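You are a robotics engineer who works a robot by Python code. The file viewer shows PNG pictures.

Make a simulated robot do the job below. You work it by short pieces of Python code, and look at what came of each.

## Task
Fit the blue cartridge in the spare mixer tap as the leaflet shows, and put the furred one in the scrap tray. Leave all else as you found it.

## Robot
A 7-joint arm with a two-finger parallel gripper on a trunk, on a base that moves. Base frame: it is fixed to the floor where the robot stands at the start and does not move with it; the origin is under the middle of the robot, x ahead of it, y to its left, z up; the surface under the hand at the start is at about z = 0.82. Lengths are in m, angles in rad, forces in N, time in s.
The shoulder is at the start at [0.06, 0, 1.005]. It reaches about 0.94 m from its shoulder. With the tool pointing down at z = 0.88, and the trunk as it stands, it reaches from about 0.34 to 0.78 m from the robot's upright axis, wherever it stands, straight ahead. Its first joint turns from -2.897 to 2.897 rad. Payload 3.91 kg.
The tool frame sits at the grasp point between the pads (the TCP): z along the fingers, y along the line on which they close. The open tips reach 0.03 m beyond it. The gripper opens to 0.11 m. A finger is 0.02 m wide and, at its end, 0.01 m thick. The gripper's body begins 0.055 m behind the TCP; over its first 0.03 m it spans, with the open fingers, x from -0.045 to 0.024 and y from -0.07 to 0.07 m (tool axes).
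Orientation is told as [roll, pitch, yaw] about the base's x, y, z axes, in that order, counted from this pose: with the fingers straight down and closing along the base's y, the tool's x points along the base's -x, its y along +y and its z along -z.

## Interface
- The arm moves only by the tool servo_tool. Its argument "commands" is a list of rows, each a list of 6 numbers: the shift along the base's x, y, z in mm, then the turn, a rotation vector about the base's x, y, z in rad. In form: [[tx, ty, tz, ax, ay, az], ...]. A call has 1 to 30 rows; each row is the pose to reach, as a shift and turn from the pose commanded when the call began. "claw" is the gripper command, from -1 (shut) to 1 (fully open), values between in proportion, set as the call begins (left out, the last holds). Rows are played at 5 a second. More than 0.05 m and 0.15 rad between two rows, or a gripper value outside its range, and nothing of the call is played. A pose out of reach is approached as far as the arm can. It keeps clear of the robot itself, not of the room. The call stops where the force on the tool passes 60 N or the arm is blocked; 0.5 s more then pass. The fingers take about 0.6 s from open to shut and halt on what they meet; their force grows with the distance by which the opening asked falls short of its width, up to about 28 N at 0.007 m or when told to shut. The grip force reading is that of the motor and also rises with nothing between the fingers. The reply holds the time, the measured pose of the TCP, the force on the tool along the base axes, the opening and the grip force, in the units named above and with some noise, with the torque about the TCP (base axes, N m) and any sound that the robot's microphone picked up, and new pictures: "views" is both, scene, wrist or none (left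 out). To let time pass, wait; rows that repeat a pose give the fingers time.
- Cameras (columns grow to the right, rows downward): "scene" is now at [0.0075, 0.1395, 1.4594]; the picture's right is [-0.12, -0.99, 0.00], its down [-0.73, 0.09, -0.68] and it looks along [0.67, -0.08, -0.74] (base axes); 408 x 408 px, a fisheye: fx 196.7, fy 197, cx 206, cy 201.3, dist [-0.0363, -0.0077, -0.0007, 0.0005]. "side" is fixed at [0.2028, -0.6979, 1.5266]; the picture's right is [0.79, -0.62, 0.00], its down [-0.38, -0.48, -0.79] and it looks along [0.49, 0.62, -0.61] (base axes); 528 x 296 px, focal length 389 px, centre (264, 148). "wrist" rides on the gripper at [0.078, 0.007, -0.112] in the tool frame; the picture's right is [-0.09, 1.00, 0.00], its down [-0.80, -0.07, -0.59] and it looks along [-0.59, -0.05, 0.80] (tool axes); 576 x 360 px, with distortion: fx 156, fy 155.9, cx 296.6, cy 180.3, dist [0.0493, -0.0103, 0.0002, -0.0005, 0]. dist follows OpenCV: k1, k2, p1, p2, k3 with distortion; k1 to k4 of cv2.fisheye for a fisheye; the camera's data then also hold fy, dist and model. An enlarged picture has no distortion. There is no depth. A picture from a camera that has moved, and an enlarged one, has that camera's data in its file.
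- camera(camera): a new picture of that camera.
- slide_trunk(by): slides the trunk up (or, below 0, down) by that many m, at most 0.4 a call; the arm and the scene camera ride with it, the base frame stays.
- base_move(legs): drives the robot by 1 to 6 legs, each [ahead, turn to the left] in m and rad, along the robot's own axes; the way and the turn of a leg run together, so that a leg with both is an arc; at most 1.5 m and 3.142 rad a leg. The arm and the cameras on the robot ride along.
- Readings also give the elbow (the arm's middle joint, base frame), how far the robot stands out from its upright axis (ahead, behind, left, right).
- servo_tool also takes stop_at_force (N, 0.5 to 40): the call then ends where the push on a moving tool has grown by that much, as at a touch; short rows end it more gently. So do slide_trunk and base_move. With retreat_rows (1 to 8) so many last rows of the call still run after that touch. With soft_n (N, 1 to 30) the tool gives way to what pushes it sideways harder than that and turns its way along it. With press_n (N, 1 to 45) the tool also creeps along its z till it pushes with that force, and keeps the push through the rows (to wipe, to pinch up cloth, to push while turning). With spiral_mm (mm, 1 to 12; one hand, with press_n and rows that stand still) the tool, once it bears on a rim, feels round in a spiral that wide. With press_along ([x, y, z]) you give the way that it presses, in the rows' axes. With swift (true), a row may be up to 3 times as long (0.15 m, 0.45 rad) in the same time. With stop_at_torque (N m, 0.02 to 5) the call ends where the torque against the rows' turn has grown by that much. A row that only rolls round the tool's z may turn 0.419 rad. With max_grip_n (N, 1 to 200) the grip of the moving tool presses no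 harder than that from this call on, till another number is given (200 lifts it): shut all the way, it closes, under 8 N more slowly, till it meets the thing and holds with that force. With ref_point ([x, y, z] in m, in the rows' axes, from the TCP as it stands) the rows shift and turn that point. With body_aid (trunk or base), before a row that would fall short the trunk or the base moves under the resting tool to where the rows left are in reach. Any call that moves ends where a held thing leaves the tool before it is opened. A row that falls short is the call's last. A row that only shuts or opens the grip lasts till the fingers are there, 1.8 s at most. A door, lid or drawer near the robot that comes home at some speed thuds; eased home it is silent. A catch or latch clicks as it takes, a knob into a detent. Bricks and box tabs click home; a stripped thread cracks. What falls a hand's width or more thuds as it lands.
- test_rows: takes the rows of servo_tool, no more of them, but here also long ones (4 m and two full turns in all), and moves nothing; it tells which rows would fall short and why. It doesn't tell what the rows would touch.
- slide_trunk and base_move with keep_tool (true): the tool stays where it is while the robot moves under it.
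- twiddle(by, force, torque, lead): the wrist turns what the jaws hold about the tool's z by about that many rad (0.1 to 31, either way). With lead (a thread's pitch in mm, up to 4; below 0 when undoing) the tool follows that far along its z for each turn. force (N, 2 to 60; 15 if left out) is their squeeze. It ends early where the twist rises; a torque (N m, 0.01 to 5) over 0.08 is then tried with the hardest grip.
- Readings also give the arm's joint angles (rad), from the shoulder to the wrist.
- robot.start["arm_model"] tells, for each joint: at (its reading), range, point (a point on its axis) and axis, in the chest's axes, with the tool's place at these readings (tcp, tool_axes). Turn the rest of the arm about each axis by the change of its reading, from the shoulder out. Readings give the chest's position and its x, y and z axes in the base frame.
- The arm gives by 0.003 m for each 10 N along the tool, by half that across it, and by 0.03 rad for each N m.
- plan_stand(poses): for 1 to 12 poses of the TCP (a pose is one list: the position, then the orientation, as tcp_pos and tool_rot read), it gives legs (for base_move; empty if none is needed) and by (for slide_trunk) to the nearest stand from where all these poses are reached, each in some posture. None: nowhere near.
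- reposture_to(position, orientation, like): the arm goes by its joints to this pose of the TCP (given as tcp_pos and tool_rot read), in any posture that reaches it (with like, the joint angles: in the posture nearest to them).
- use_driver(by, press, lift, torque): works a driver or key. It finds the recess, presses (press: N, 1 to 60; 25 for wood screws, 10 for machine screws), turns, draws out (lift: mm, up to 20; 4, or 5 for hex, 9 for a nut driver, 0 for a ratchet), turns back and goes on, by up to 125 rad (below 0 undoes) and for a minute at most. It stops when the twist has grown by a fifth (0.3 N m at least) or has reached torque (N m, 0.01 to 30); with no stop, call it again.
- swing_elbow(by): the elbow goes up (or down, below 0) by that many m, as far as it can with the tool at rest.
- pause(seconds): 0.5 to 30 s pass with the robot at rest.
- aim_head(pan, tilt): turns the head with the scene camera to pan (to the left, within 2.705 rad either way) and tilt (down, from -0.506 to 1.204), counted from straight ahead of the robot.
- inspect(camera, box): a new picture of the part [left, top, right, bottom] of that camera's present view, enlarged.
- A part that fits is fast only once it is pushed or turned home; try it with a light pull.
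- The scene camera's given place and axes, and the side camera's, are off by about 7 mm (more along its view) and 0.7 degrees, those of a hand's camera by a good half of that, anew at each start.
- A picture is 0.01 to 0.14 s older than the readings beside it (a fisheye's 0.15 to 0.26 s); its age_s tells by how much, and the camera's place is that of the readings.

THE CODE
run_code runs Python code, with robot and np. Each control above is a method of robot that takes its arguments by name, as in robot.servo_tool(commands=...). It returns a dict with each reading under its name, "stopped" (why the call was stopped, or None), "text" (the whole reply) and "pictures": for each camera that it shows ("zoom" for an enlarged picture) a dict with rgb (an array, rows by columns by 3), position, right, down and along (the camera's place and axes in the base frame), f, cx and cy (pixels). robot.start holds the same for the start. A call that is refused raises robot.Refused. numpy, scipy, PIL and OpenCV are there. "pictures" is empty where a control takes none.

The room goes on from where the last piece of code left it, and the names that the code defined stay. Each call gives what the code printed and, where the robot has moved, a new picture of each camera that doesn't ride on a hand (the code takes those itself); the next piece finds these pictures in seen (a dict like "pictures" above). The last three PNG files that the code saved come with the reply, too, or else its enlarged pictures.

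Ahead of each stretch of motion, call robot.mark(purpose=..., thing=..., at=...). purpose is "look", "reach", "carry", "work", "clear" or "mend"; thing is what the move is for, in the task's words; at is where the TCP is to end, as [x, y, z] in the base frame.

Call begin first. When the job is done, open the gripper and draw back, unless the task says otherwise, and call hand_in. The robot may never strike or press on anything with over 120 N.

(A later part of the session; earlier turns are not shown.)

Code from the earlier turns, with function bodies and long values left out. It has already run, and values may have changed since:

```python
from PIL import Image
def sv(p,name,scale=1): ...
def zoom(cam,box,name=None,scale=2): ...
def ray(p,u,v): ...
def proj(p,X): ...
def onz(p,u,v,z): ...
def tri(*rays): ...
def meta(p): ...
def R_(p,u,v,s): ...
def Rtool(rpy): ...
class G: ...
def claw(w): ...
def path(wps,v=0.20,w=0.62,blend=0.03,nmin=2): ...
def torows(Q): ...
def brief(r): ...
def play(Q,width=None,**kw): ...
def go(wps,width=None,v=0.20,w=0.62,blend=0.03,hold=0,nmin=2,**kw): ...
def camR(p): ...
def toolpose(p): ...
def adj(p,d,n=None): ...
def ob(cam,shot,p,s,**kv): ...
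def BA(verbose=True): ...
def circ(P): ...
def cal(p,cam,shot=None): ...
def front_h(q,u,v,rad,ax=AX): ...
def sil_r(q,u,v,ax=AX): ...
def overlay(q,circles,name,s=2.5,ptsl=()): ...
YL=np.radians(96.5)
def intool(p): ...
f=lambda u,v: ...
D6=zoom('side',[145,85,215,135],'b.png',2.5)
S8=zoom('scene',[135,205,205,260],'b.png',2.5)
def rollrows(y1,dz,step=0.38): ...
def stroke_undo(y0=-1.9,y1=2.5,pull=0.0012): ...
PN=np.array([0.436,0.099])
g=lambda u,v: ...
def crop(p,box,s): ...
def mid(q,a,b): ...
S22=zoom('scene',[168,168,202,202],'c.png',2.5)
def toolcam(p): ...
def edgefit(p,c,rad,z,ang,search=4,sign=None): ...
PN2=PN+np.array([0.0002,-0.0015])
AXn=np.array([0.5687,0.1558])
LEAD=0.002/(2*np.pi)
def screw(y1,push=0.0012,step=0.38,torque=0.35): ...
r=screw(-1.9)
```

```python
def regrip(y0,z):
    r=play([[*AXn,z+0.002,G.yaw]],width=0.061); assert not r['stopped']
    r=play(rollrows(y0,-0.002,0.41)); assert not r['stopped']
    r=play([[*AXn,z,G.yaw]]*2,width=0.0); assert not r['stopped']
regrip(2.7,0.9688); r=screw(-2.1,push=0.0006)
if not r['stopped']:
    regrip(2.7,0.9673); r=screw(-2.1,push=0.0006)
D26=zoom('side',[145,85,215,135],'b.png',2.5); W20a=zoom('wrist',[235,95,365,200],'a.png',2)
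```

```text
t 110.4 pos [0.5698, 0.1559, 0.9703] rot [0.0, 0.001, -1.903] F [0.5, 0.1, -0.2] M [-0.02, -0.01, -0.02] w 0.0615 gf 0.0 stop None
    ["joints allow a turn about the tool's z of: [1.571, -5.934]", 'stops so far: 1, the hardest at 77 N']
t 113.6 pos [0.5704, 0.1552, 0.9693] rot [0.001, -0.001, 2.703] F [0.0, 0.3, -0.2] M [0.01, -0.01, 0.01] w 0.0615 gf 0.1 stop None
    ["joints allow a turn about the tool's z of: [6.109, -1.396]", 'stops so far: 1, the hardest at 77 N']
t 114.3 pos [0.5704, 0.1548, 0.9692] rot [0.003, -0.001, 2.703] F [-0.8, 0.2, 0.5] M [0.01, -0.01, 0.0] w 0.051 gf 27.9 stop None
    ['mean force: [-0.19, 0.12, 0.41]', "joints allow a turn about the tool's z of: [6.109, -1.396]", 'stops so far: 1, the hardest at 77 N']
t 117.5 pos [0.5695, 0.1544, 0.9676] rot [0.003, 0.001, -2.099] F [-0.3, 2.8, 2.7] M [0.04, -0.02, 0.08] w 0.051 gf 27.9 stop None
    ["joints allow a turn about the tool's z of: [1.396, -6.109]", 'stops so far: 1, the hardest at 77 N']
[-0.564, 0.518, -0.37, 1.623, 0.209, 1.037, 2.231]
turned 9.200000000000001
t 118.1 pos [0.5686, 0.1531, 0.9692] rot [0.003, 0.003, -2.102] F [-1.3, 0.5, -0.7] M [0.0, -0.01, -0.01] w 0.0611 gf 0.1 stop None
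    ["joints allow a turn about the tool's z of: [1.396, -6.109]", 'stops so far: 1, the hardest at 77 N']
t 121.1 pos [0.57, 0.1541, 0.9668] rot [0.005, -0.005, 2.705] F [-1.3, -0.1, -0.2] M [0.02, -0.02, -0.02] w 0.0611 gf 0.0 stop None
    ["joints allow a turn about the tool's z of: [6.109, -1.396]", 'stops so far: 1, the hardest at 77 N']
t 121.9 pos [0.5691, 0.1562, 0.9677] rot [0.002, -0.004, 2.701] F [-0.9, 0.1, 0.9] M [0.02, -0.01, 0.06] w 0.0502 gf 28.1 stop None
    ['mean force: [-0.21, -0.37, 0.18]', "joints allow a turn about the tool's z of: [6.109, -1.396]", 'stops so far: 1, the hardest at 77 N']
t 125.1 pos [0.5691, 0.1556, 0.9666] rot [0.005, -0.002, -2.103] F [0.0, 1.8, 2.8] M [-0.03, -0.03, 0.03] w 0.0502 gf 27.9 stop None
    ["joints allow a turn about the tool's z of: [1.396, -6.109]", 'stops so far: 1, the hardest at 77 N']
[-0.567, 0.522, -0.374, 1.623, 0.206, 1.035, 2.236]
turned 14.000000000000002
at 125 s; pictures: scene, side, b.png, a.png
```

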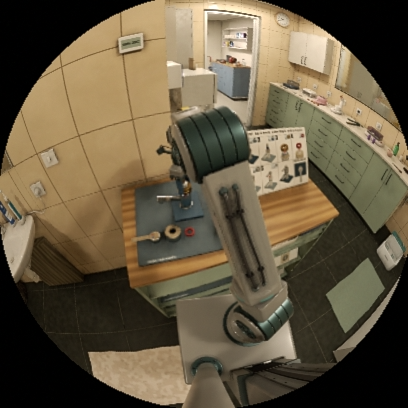

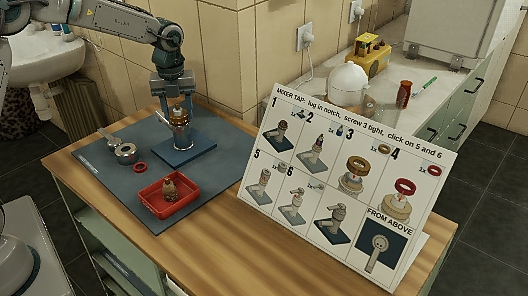

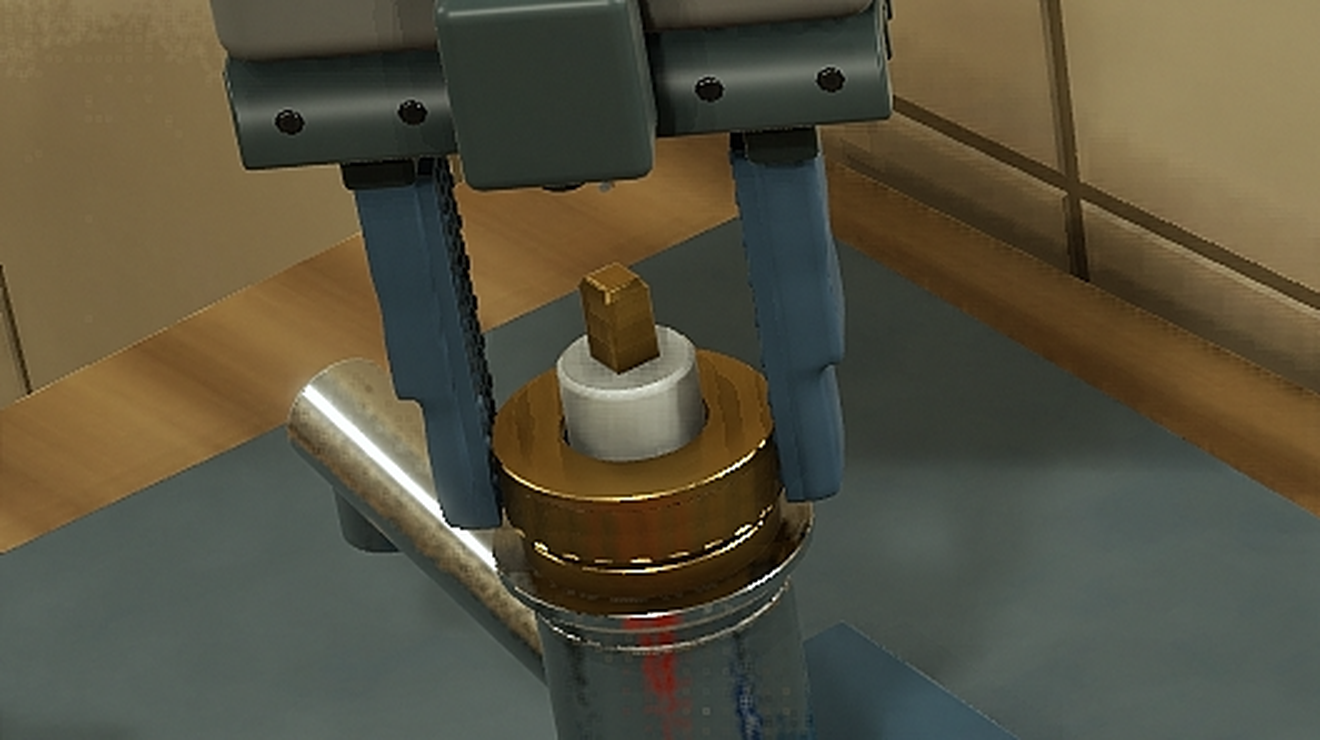

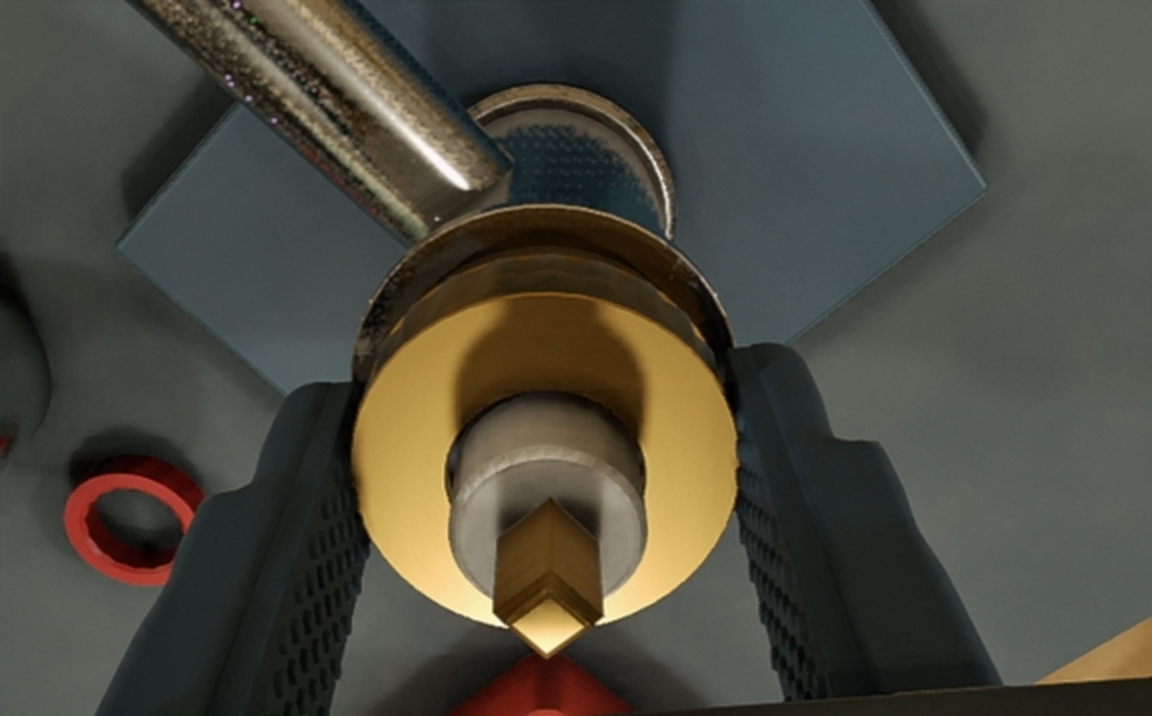

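```python
regrip(3.0,0.9657)
ys=[2.8,2.42,2.04,1.66,1.28,0.9,0.52,0.14,-0.24,-0.6,-0.9,-1.12,-1.27]+list(np.arange(-1.37,-2.45,-0.08))
Q=np.array([[*AXn,0.9657-0.0005-(3.0-y)*LEAD,y] for y in ys]); print(len(Q))
r=play(Q,stop_at_torque=0.4,views='wrist'); print(r['joint angles'],G.pos,G.yaw)
D27=zoom('side',[145,85,215,135],'b.png',2.5); W21a=zoom('wrist',[235,95,365,200],'a.png',2)
```

```text
t 125.8 pos [0.5698, 0.1548, 0.9674] rot [0.005, -0.002, -2.104] F [0.1, 0.3, -0.5] M [0.01, 0.0, -0.05] w 0.0615 gf 0.1 stop None
    ["joints allow a turn about the tool's z of: [1.396, -6.109]", 'stops so far: 1, the hardest at 77 N']
t 129.0 pos [0.5704, 0.1552, 0.964] rot [0.005, -0.002, 3.007] F [-1.3, 0.1, -0.9] M [-0.04, 0.0, 0.06] w 0.0615 gf 0.2 stop None
    ["joints allow a turn about the tool's z of: [6.283, -1.047]", 'stops so far: 1, the hardest at 77 N']
t 129.8 pos [0.5703, 0.1552, 0.9638] rot [0.003, -0.002, 3.003] F [-0.1, 0.2, 0.5] M [0.01, -0.05, -0.01] w 0.0513 gf 28.7 stop None
    ['mean force: [0.16, 0.74, -0.07]', "joints allow a turn about the tool's z of: [6.283, -1.047]", 'stops so far: 1, the hardest at 77 N']
27
t 135.4 pos [0.5689, 0.1557, 0.9637] rot [0.003, 0.001, -2.16] F [-1.7, 0.8, 0.2] M [-0.06, -0.08, -0.16] w 0.0513 gf 27.6 stop stopped in row 25: the torque grew by the amount asked; the commanded pose is now the measured one
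    ["joints allow a turn about the tool's z of: [1.396, -6.283]", 'stops so far: 1, the hardest at 77 N', 'stopped in row 25: the torque grew by the amount asked; the commanded pose is now the measured one']
[-0.574, 0.525, -0.384, 1.627, 0.222, 1.031, 2.283] [0.5689 0.1557 0.9637] 4.123185307179586
at 135 s; pictures: scene, side, b.png, a.png
```

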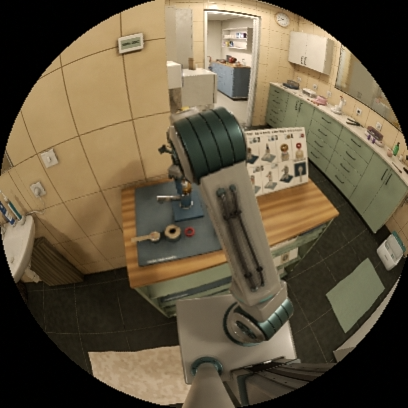

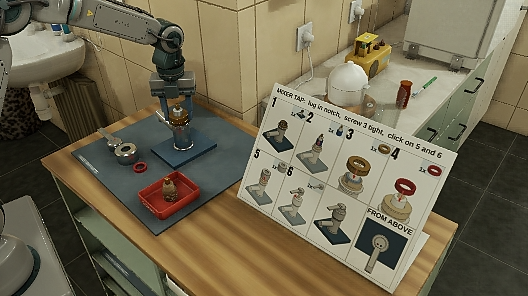

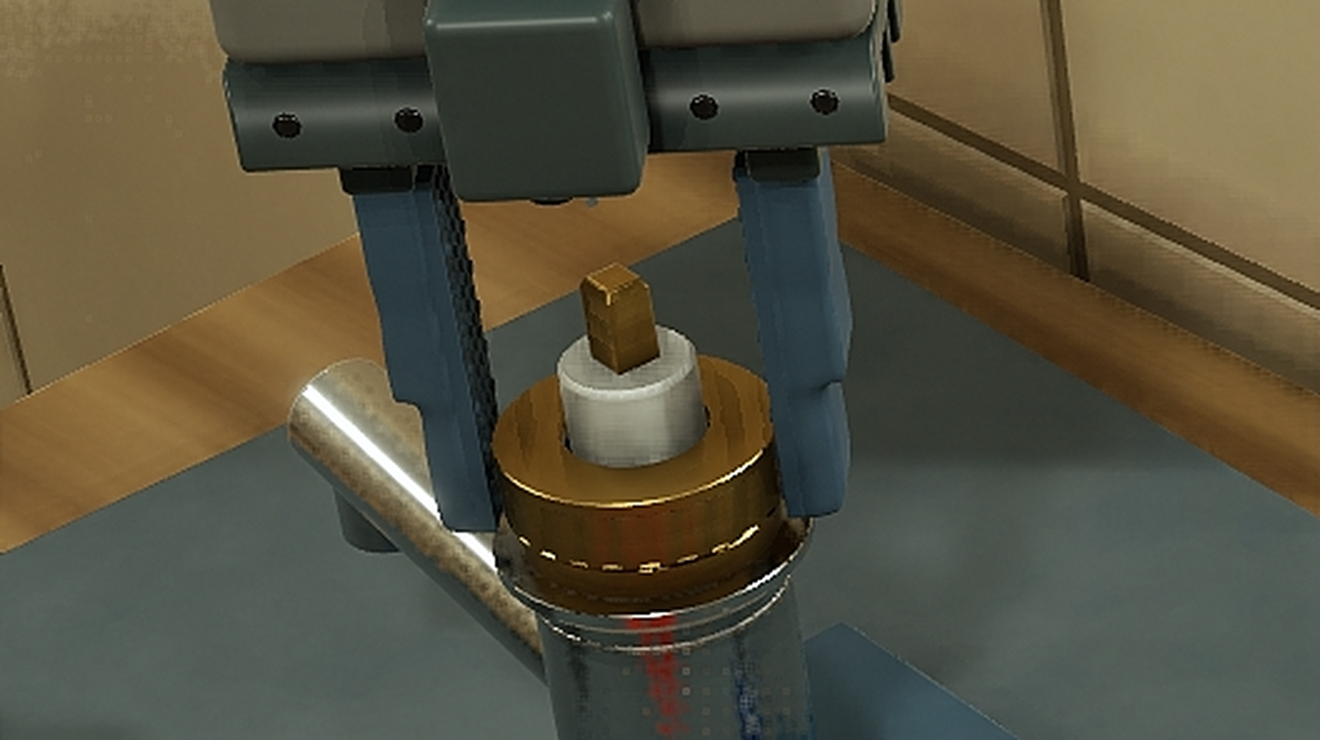

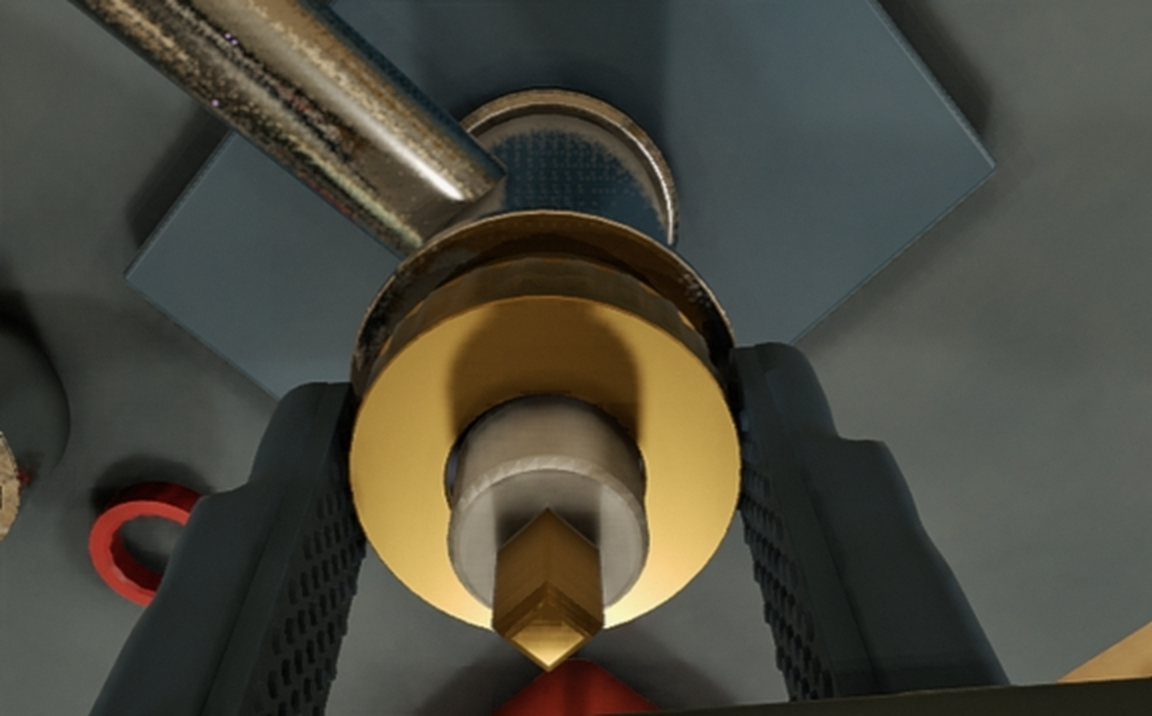

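```python
G.yaw=-2.16; G.pos=np.array([0.5689,0.1557,0.9637])
def play(Q,width=None,**kw):
    Q=np.array(Q,float)
    for i in range(0,len(Q),30):
        q=Q[i:i+30]
        if width is not None: kw['claw']=claw(width)
        r=robot.servo_tool(commands=torows(q),**kw); G.r=r; brief(r)
        if r['stopped']:
            G.pos=np.array(r['tcp_pos']); y=q[-1,3]; G.yaw=y+(r['tool_rot'][2]-y+np.pi)%(2*np.pi)-np.pi; break
        G.pos=q[-1,:3].copy(); G.yaw=float(q[-1,3])
    return r
r=play([[*G.pos,-2.16-a] for a in (0.015,0.03,0.045,0.06,0.07,0.07)],stop_at_torque=1.0,views='wrist')
D28=zoom('side',[145,85,215,135],'b.png',2.5); W22a=zoom('wrist',[235,95,365,200],'a.png',2)
```

```text
t 137.4 pos [0.5689, 0.1556, 0.9637] rot [0.001, 0.0, -2.209] F [-0.3, -0.5, 1.1] M [0.06, 0.04, 0.53] w 0.0518 gf 27.9 stop None
    ["joints allow a turn about the tool's z of: [1.222, -6.283]", 'stops so far: 1, the hardest at 77 N']
at 137 s; pictures: scene, side, b.png, a.png
```

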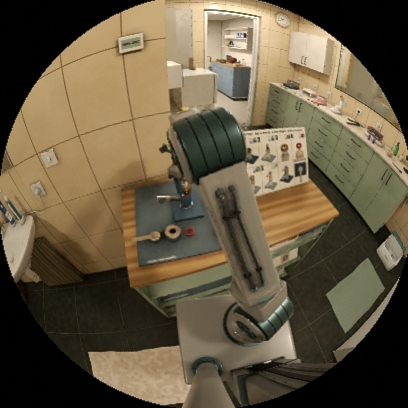

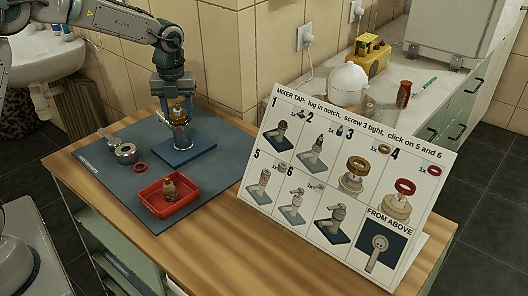

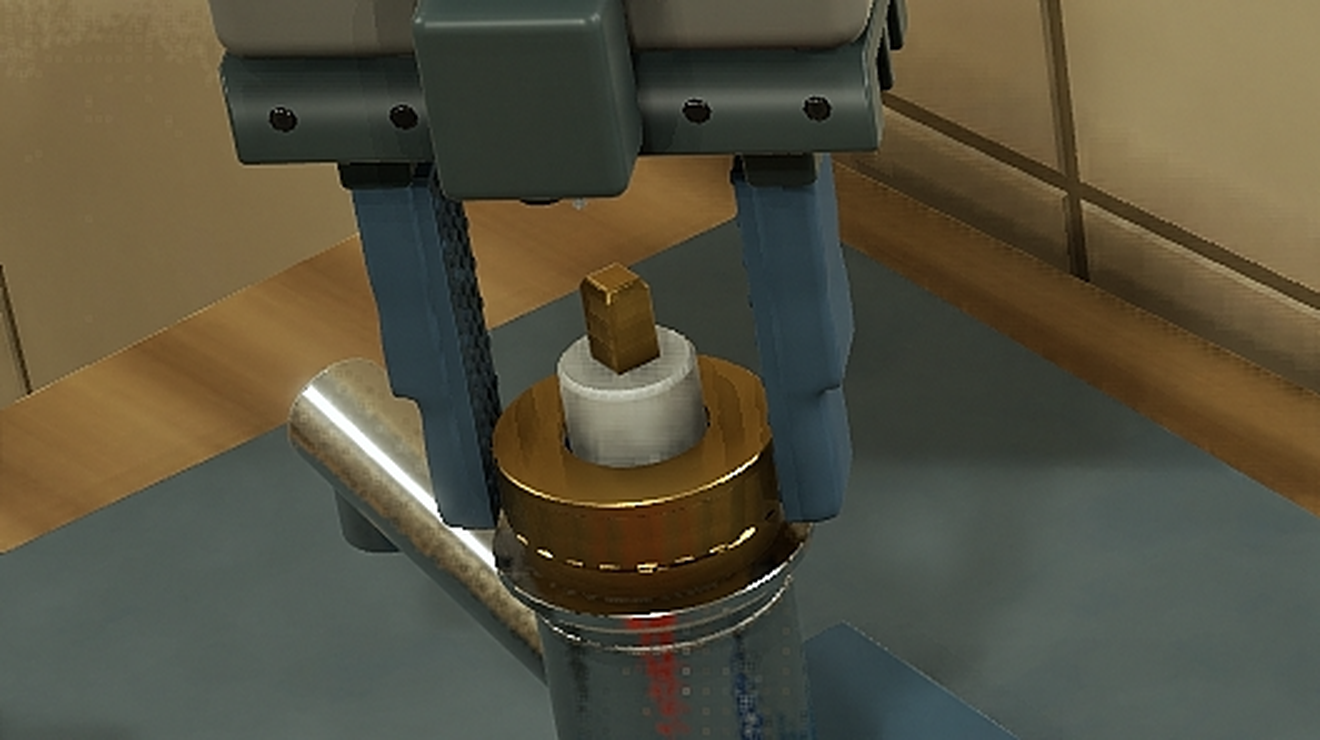

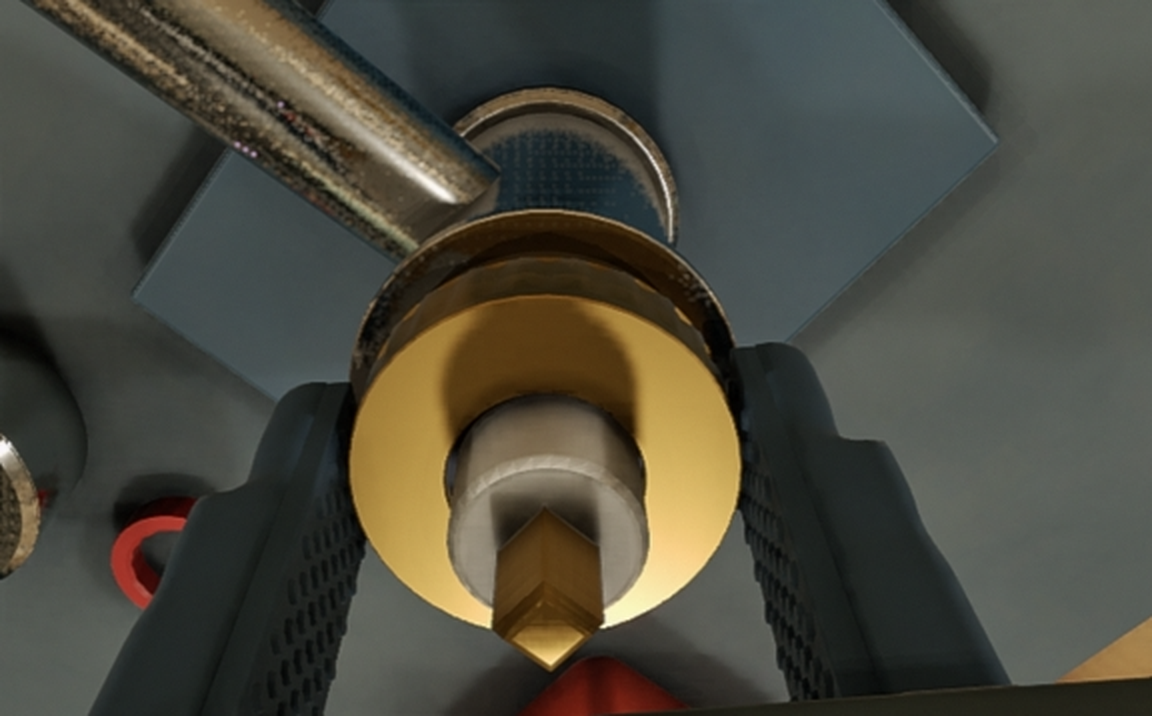

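```python
r=play([[*G.pos,-2.23-a] for a in (0.02,0.04,0.06,0.08,0.08)],stop_at_torque=0.6,views='wrist')
D29=zoom('side',[145,85,215,135])
Image.fromarray(np.vstack([np.hstack([crop(D6,(185,130,345,260),4),crop(D27,(185,130,345,260),4)]),np.hstack([crop(D28,(185,130,345,260),4),crop(D29,(185,130,345,260),4)])])).save('a.png')
```

```text
t 138.5 pos [0.569, 0.1556, 0.9636] rot [-0.001, 0.0, -2.29] F [0.7, 0.8, -0.6] M [-0.02, -0.03, 0.46] w 0.0518 gf 28.1 stop None
    ["joints allow a turn about the tool's z of: [1.222, -6.283]", 'stops so far: 1, the hardest at 77 N']
at 139 s; pictures: scene, side, a.png
```

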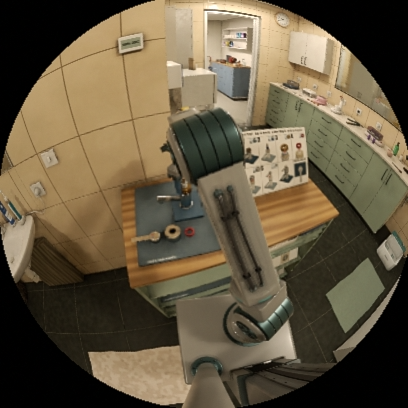

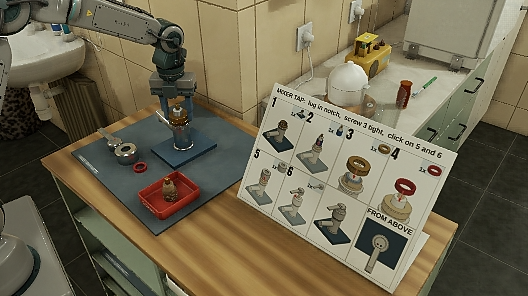

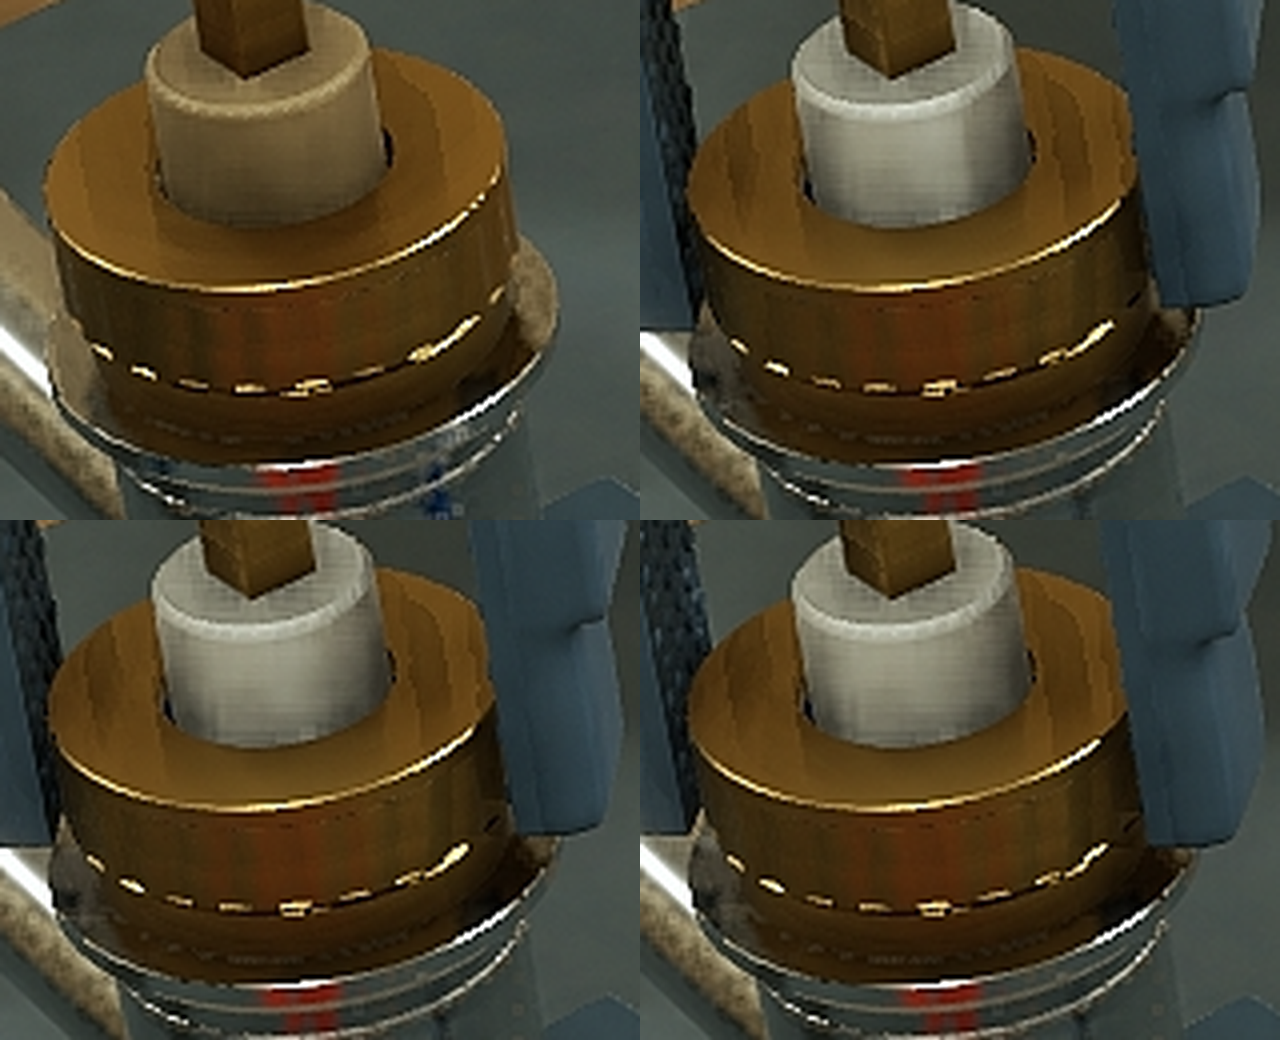

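```python
print(toolpose(W22a)[0],toolpose(W21a)[0],G.pos)
q=cal(S8,'scene'); print('ring',onz(q,*f(813,470),0.838),'cap',onz(q,*f(580,467),0.8655),'lever',onz(q,*f(293,526),0.8525),onz(q,*f(295,563),0.8525))
YR=YL-np.pi
robot.mark(purpose='clear',thing='brass nut of the mixer tap',at=[*G.pos])
r=play([[*G.pos,-2.295]]*2,width=0.062); assert not r['stopped']
PR2=np.array([0.4315,0.1523])
wps=[[*G.pos[:2],1.05,-2.25],[0.475,0.154,1.02,-1.75],[*PR2,0.93,YR],[*PR2,0.8615,YR]]
print(robot.test_rows(commands=torows(path(wps,v=0.18)))['text'])
robot.mark(purpose='reach',thing='red ring of the mixer tap',at=[*PR2,0.861])
r=go(wps,v=0.18,views='wrist'); print(toolpose(r['pictures']['wrist'])[0],r['joint angles'])
D30=zoom('side',[145,85,215,135],'b.png',2.5); W23a=zoom('wrist',[235,95,365,200],'a.png',2.5); D31=zoom('side',[110,140,170,180],'c.png',2)
```

```text
[0.5705 0.1557 0.9636] [0.5707 0.1565 0.9639] [0.5689 0.1557 0.9637]
ring [0.4312 0.1528 0.838 ] cap [0.4215 0.2149 0.8655] lever [0.4211 0.294  0.8525] [0.4092 0.2927 0.8525]
t 139.0 pos [0.5691, 0.1555, 0.9634] rot [-0.001, 0.0, -2.289] F [-0.1, 0.4, -1.1] M [-0.02, 0.03, 0.01] w 0.0619 gf 0.0 stop None
    ["joints allow a turn about the tool's z of: [1.222, -6.283]", 'stops so far: 1, the hardest at 77 N']
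every row is in reach
t 142.1 pos [0.4323, 0.1508, 0.8604] rot [0.0, 0.004, -1.451] F [-0.4, 0.2, 0.3] M [-0.01, 0.03, 0.0] w 0.0619 gf 0.0 stop None
    ["joints allow a turn about the tool's z of: [2.269, -5.934]", 'stops so far: 1, the hardest at 77 N']
[0.4329 0.1528 0.8612] [-0.585, 0.407, -0.232, 2.176, 0.173, 0.574, 1.679]
at 142 s; pictures: scene, side, b.png, a.png, c.png
```

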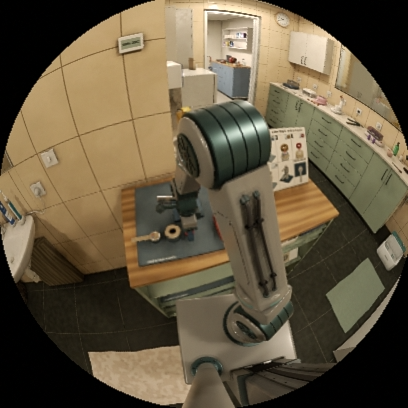

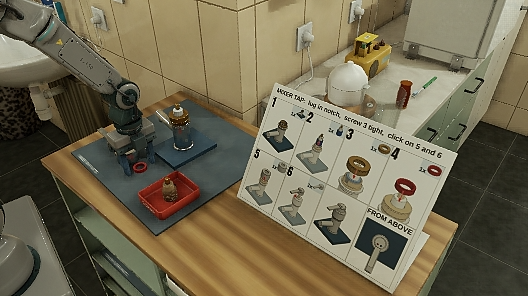

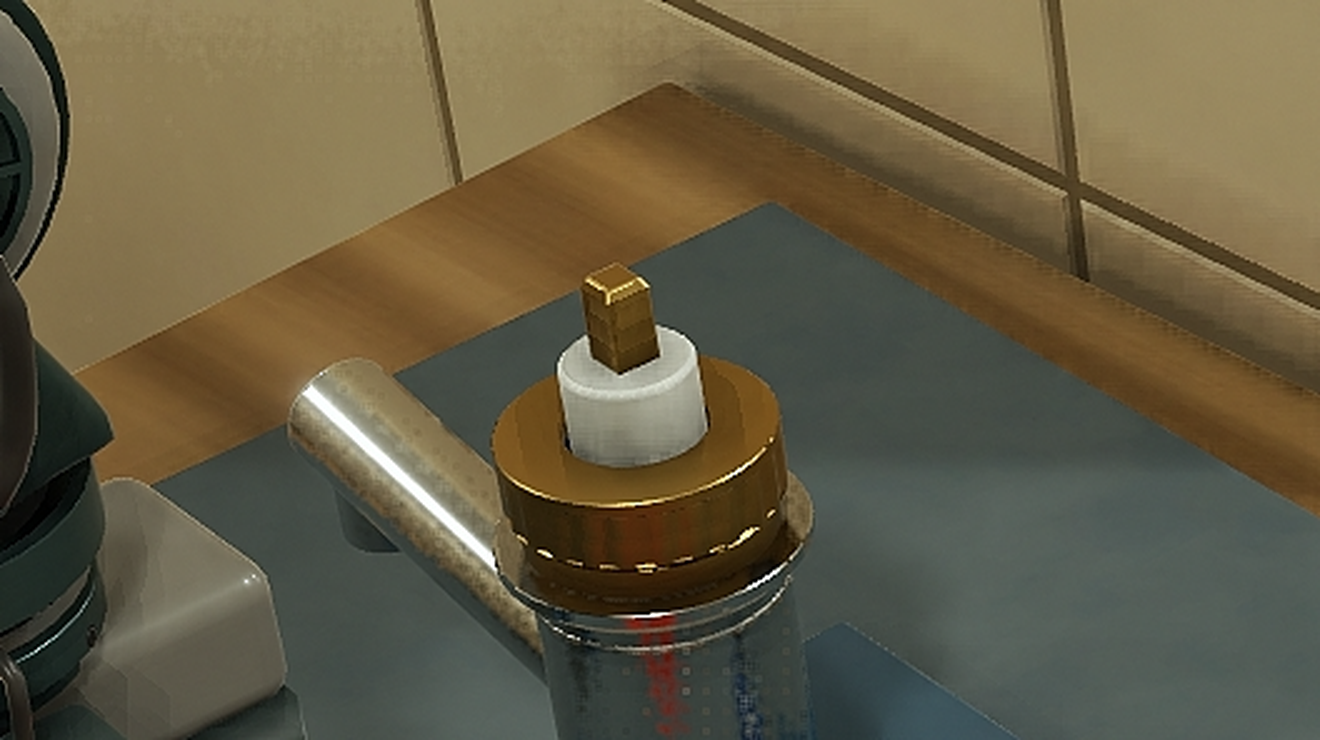

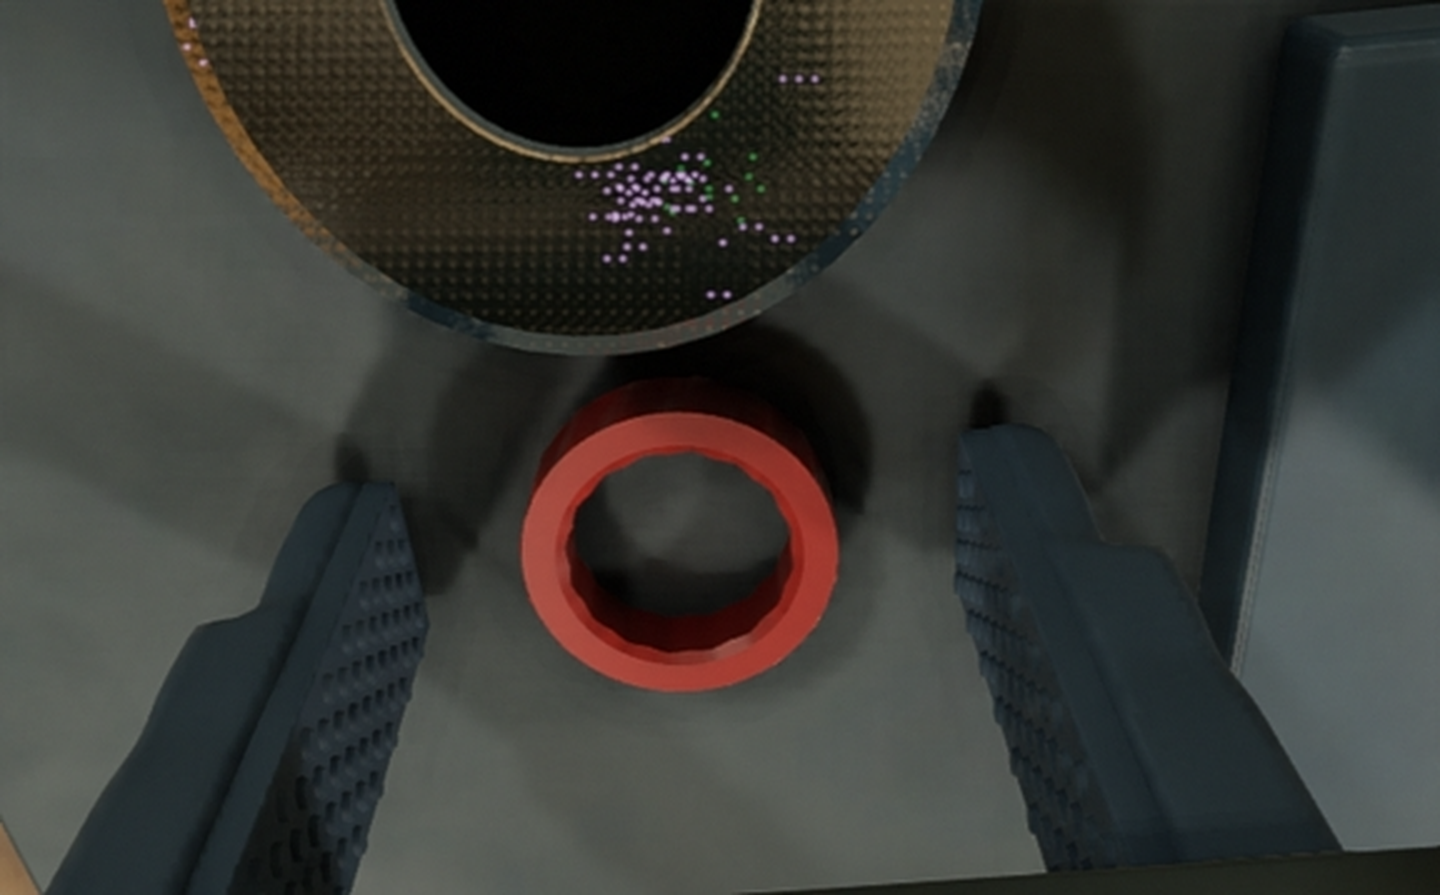

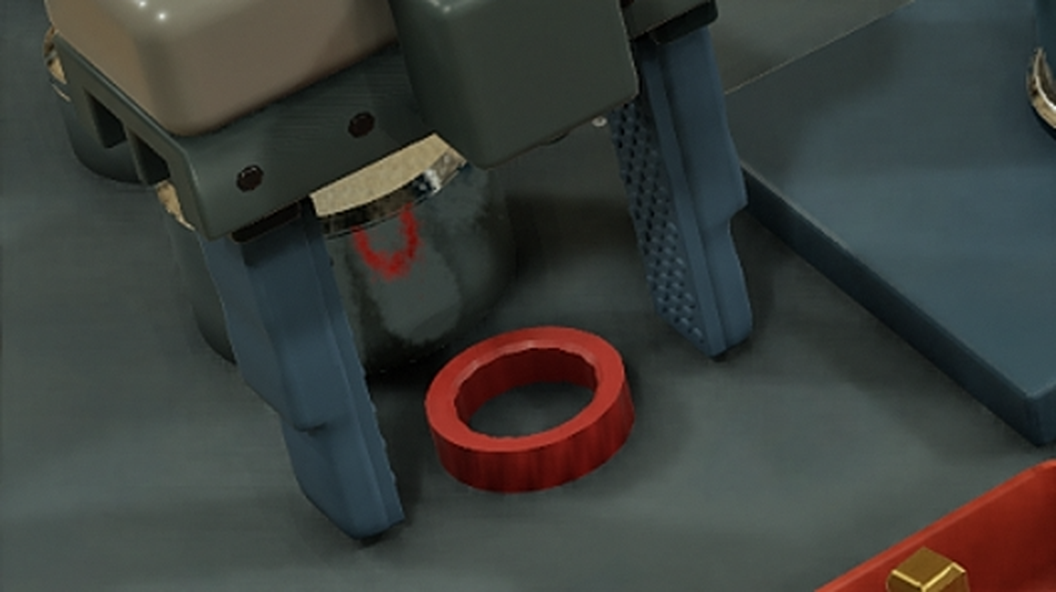

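```python
r=play([[*PR2,0.8615,YR]]*3,width=0.0)
assert 0.032<r['gripper_width']<0.038 and not r['stopped']
AXr=np.array([0.5688,0.1552])
robot.mark(purpose='carry',thing='red ring of the mixer tap',at=[*AXr,0.981])
r=go([[*PR2,0.93,YR],[0.475,0.154,1.035,YR],[*AXr,1.055,YR],[*AXr,0.999,YR]],v=0.18,views='wrist'); print(toolpose(r['pictures']['wrist'])[0])
D32=zoom('side',[145,80,215,130],'b.png',2.5); W24a=zoom('wrist',[235,95,365,200],'a.png',2.5); S32=zoom('scene',[168,168,202,202],'c.png',2.5)
```

```text
t 143.1 pos [0.4323, 0.1512, 0.8603] rot [0.0, 0.004, -1.451] F [0.4, 0.4, 0.9] M [-0.01, -0.01, 0.0] w 0.034 gf 28.7 stop None
    ['mean force: [0.01, 0.24, -0.17]', "joints allow a turn about the tool's z of: [2.269, -5.934]", 'stops so far: 1, the hardest at 77 N']
t 146.0 pos [0.5701, 0.1562, 0.9991] rot [0.0, 0.004, -1.451] F [0.4, 0.3, -0.1] M [0.0, -0.03, -0.01] w 0.034 gf 28.3 stop None
    ["joints allow a turn about the tool's z of: [2.094, -5.585]", 'stops so far: 1, the hardest at 77 N']
[0.5707 0.1568 0.999 ]
at 146 s; pictures: scene, side, b.png, a.png, c.png
```

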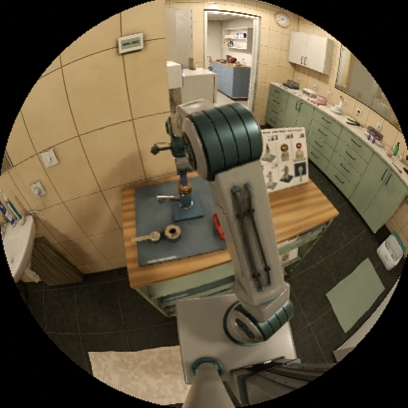

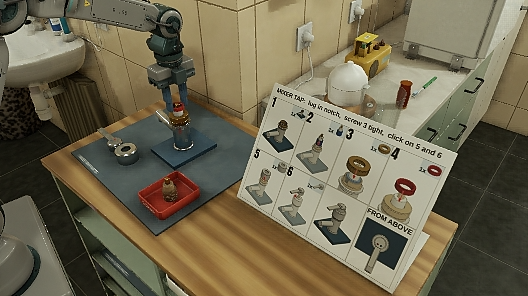

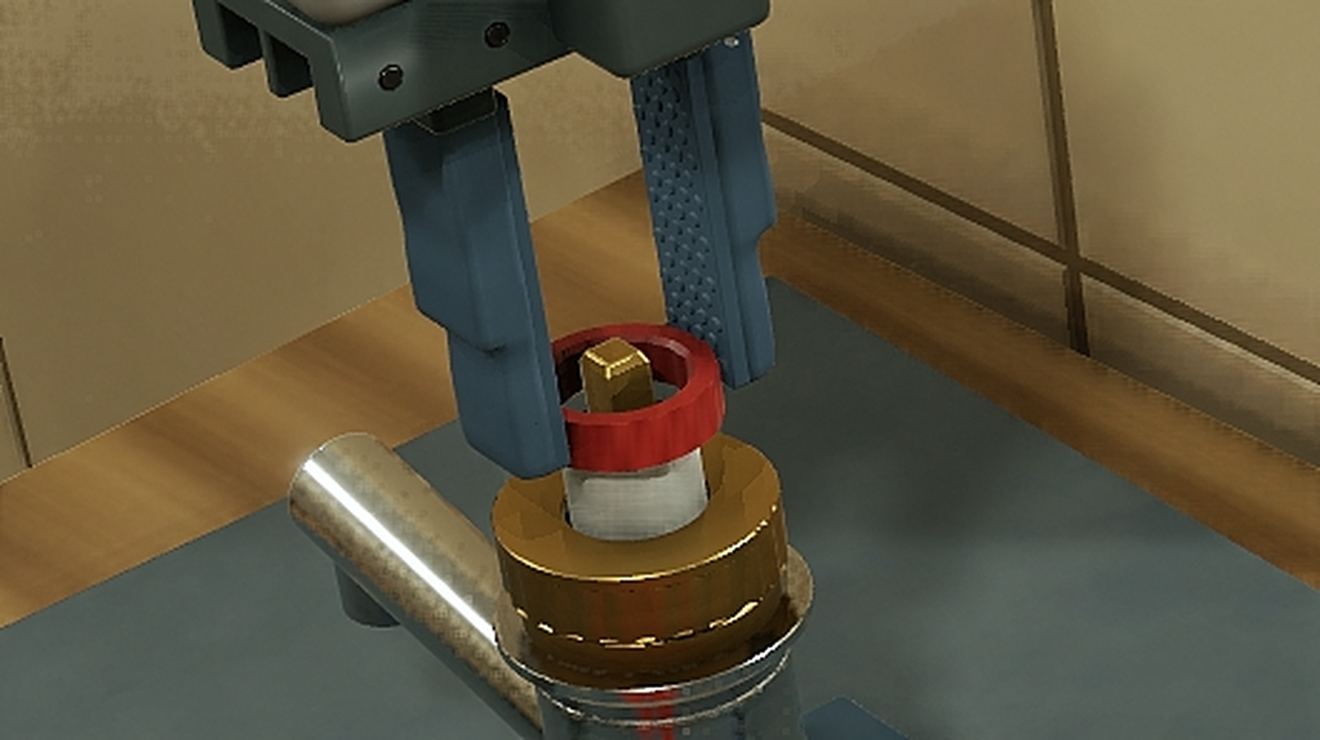

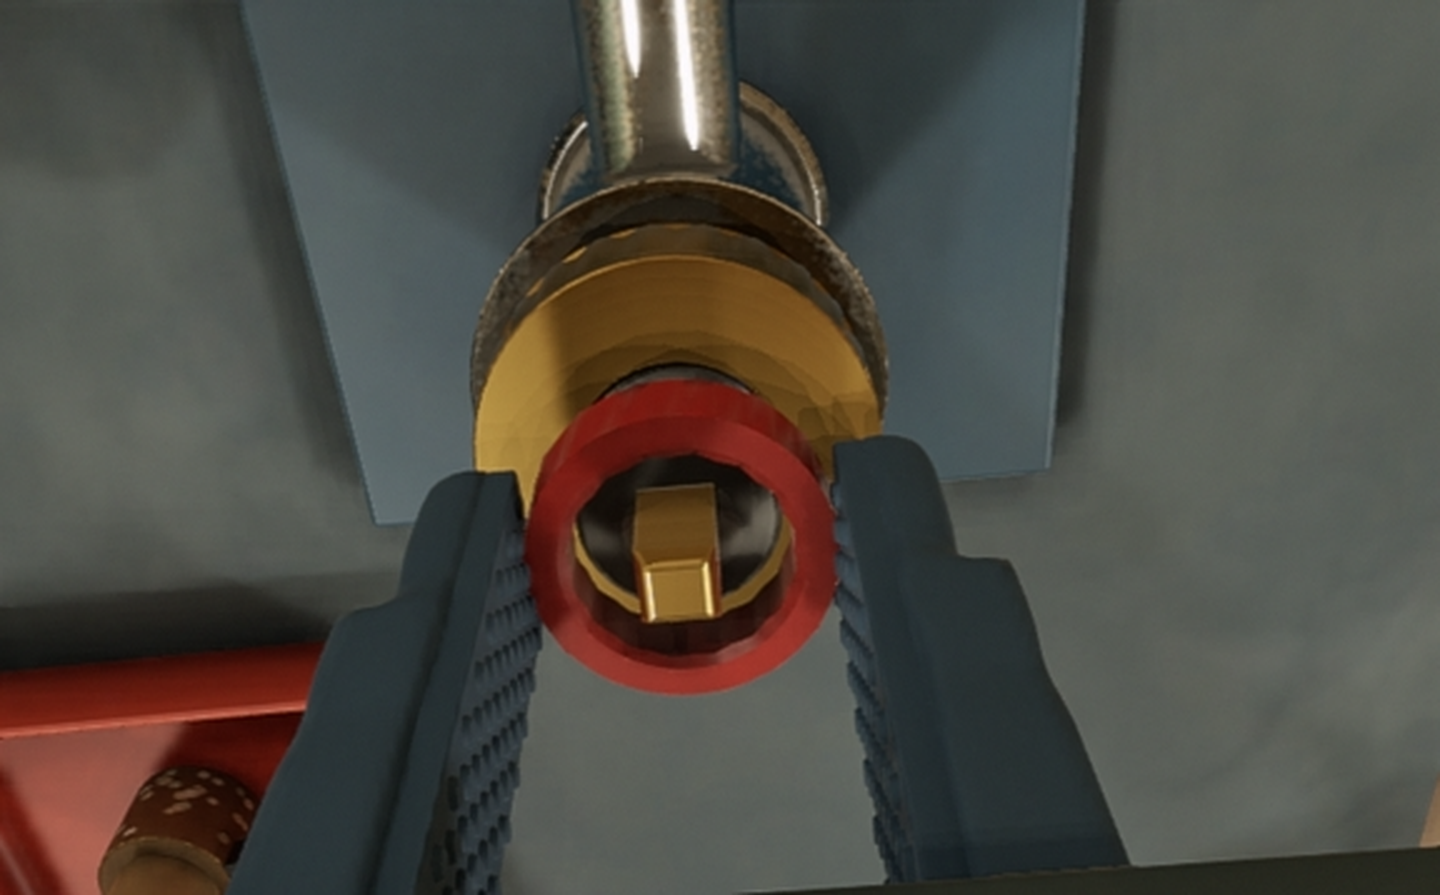

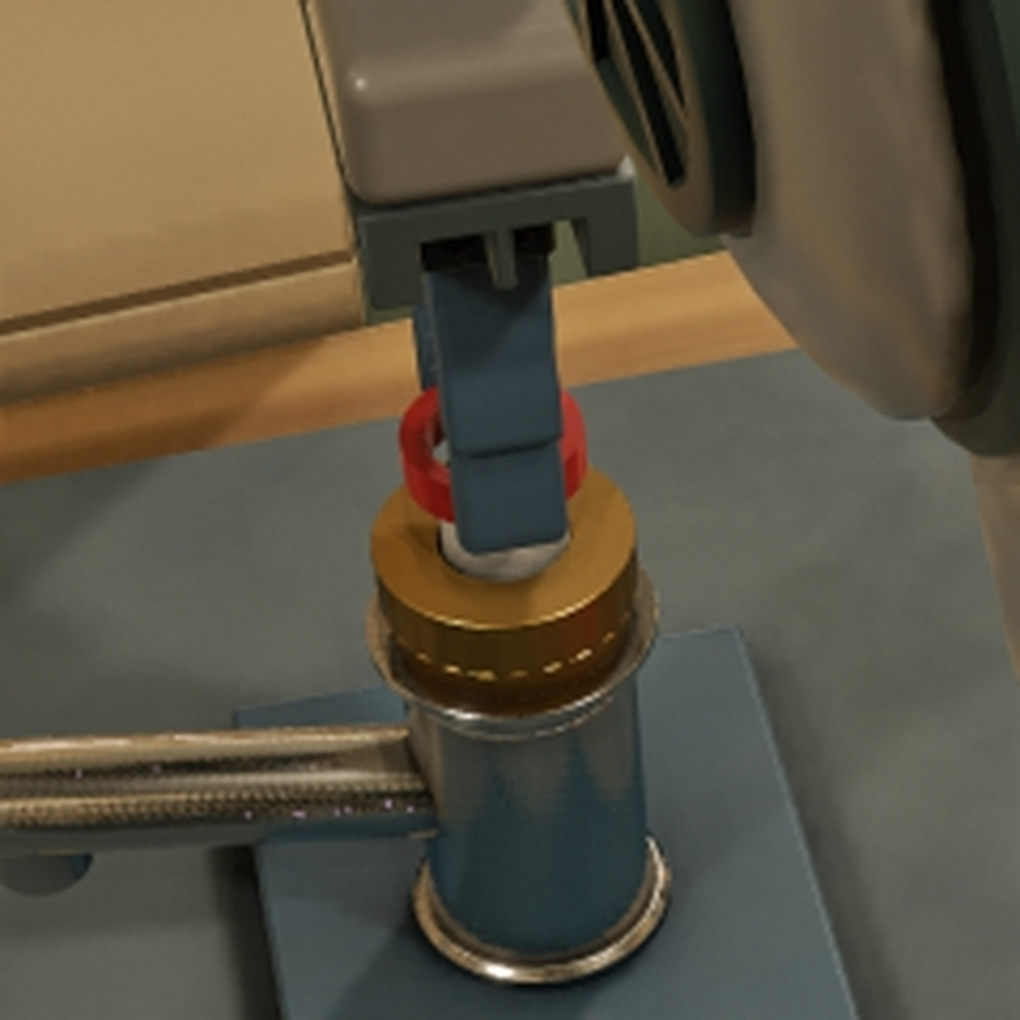

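```python
q=intool(W24a)
print('ring',circ([onz(q,*f(u,v),0.999-0.0222) for u,v in[(683,416),(525,552),(838,548),(570,457),(793,453),(683,694),(572,652),(795,648)]]))
st_=np.array([onz(q,*f(u,v),0.9805) for u,v in[(645,568),(709,564),(714,617),(649,621)]]);print('stem',st_.mean(0))
print('stem base',[onz(q,*f(u,v),0.9632) for u,v in[(637,489),(714,483)]])
print('nut',circ([onz(q,*f(u,v),0.9478) for u,v in[(680,255),(475,440),(882,432),(530,305),(828,300)]]))
q=cal(S32,'scene'); print('scene ring',mid(q,(400,440),(585,430)),'nut',mid(q,(371,548),(636,532)))
q=cal(S22,'scene'); print('scene white',mid(q,(437,490),(565,478)))
```

```text
ring (array([0.5688, 0.1555]), np.float64(0.017424008323825207), np.float64(0.00015594527514296803))
stem [0.5685 0.1539 0.9805]
stem base [array([0.5634, 0.1578, 0.9632]), array([0.5725, 0.1588, 0.9632])]
nut (array([0.5684, 0.1551]), np.float64(0.026239529553006246), np.float64(0.0004928072188410495))
scene ring (np.float64(-0.12), np.float64(35.6)) nut (np.float64(-0.21), np.float64(52.4))
scene white (np.float64(0.42), np.float64(25.0))
at 146 s; pictures: none, as the robot has not moved
```

```python
AXr=np.array([0.5685,0.1543])
r=go([[*AXr,0.998,YR],[*AXr,0.9797,YR]],v=0.022,blend=0.0005,hold=1,stop_at_force=5,views='wrist'); print(toolpose(r['pictures']['wrist'])[0])
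D33=zoom('side',[145,85,215,135],'b.png',2.5); W25a=zoom('wrist',[235,95,365,200],'a.png',2.5)
```

```text
t 148.3 pos [0.5695, 0.1551, 0.9819] rot [0.003, 0.005, -1.453] F [-0.2, 0.4, 0.2] M [0.01, -0.03, 0.01] w 0.034 gf 27.9 stop stopped in row 9: the force on the tool changed by as much as was asked; the commanded pose now lies on the row's line, as far along as the tool got
    ["joints allow a turn about the tool's z of: [2.094, -5.585]", 'stops so far: 1, the hardest at 77 N', "stopped in row 9: the force on the tool changed by as much as was asked; the commanded pose now lies on the row's line, as far along as the tool got"]
[0.5701 0.1555 0.9814]
at 148 s; pictures: scene, side, b.png, a.png
```

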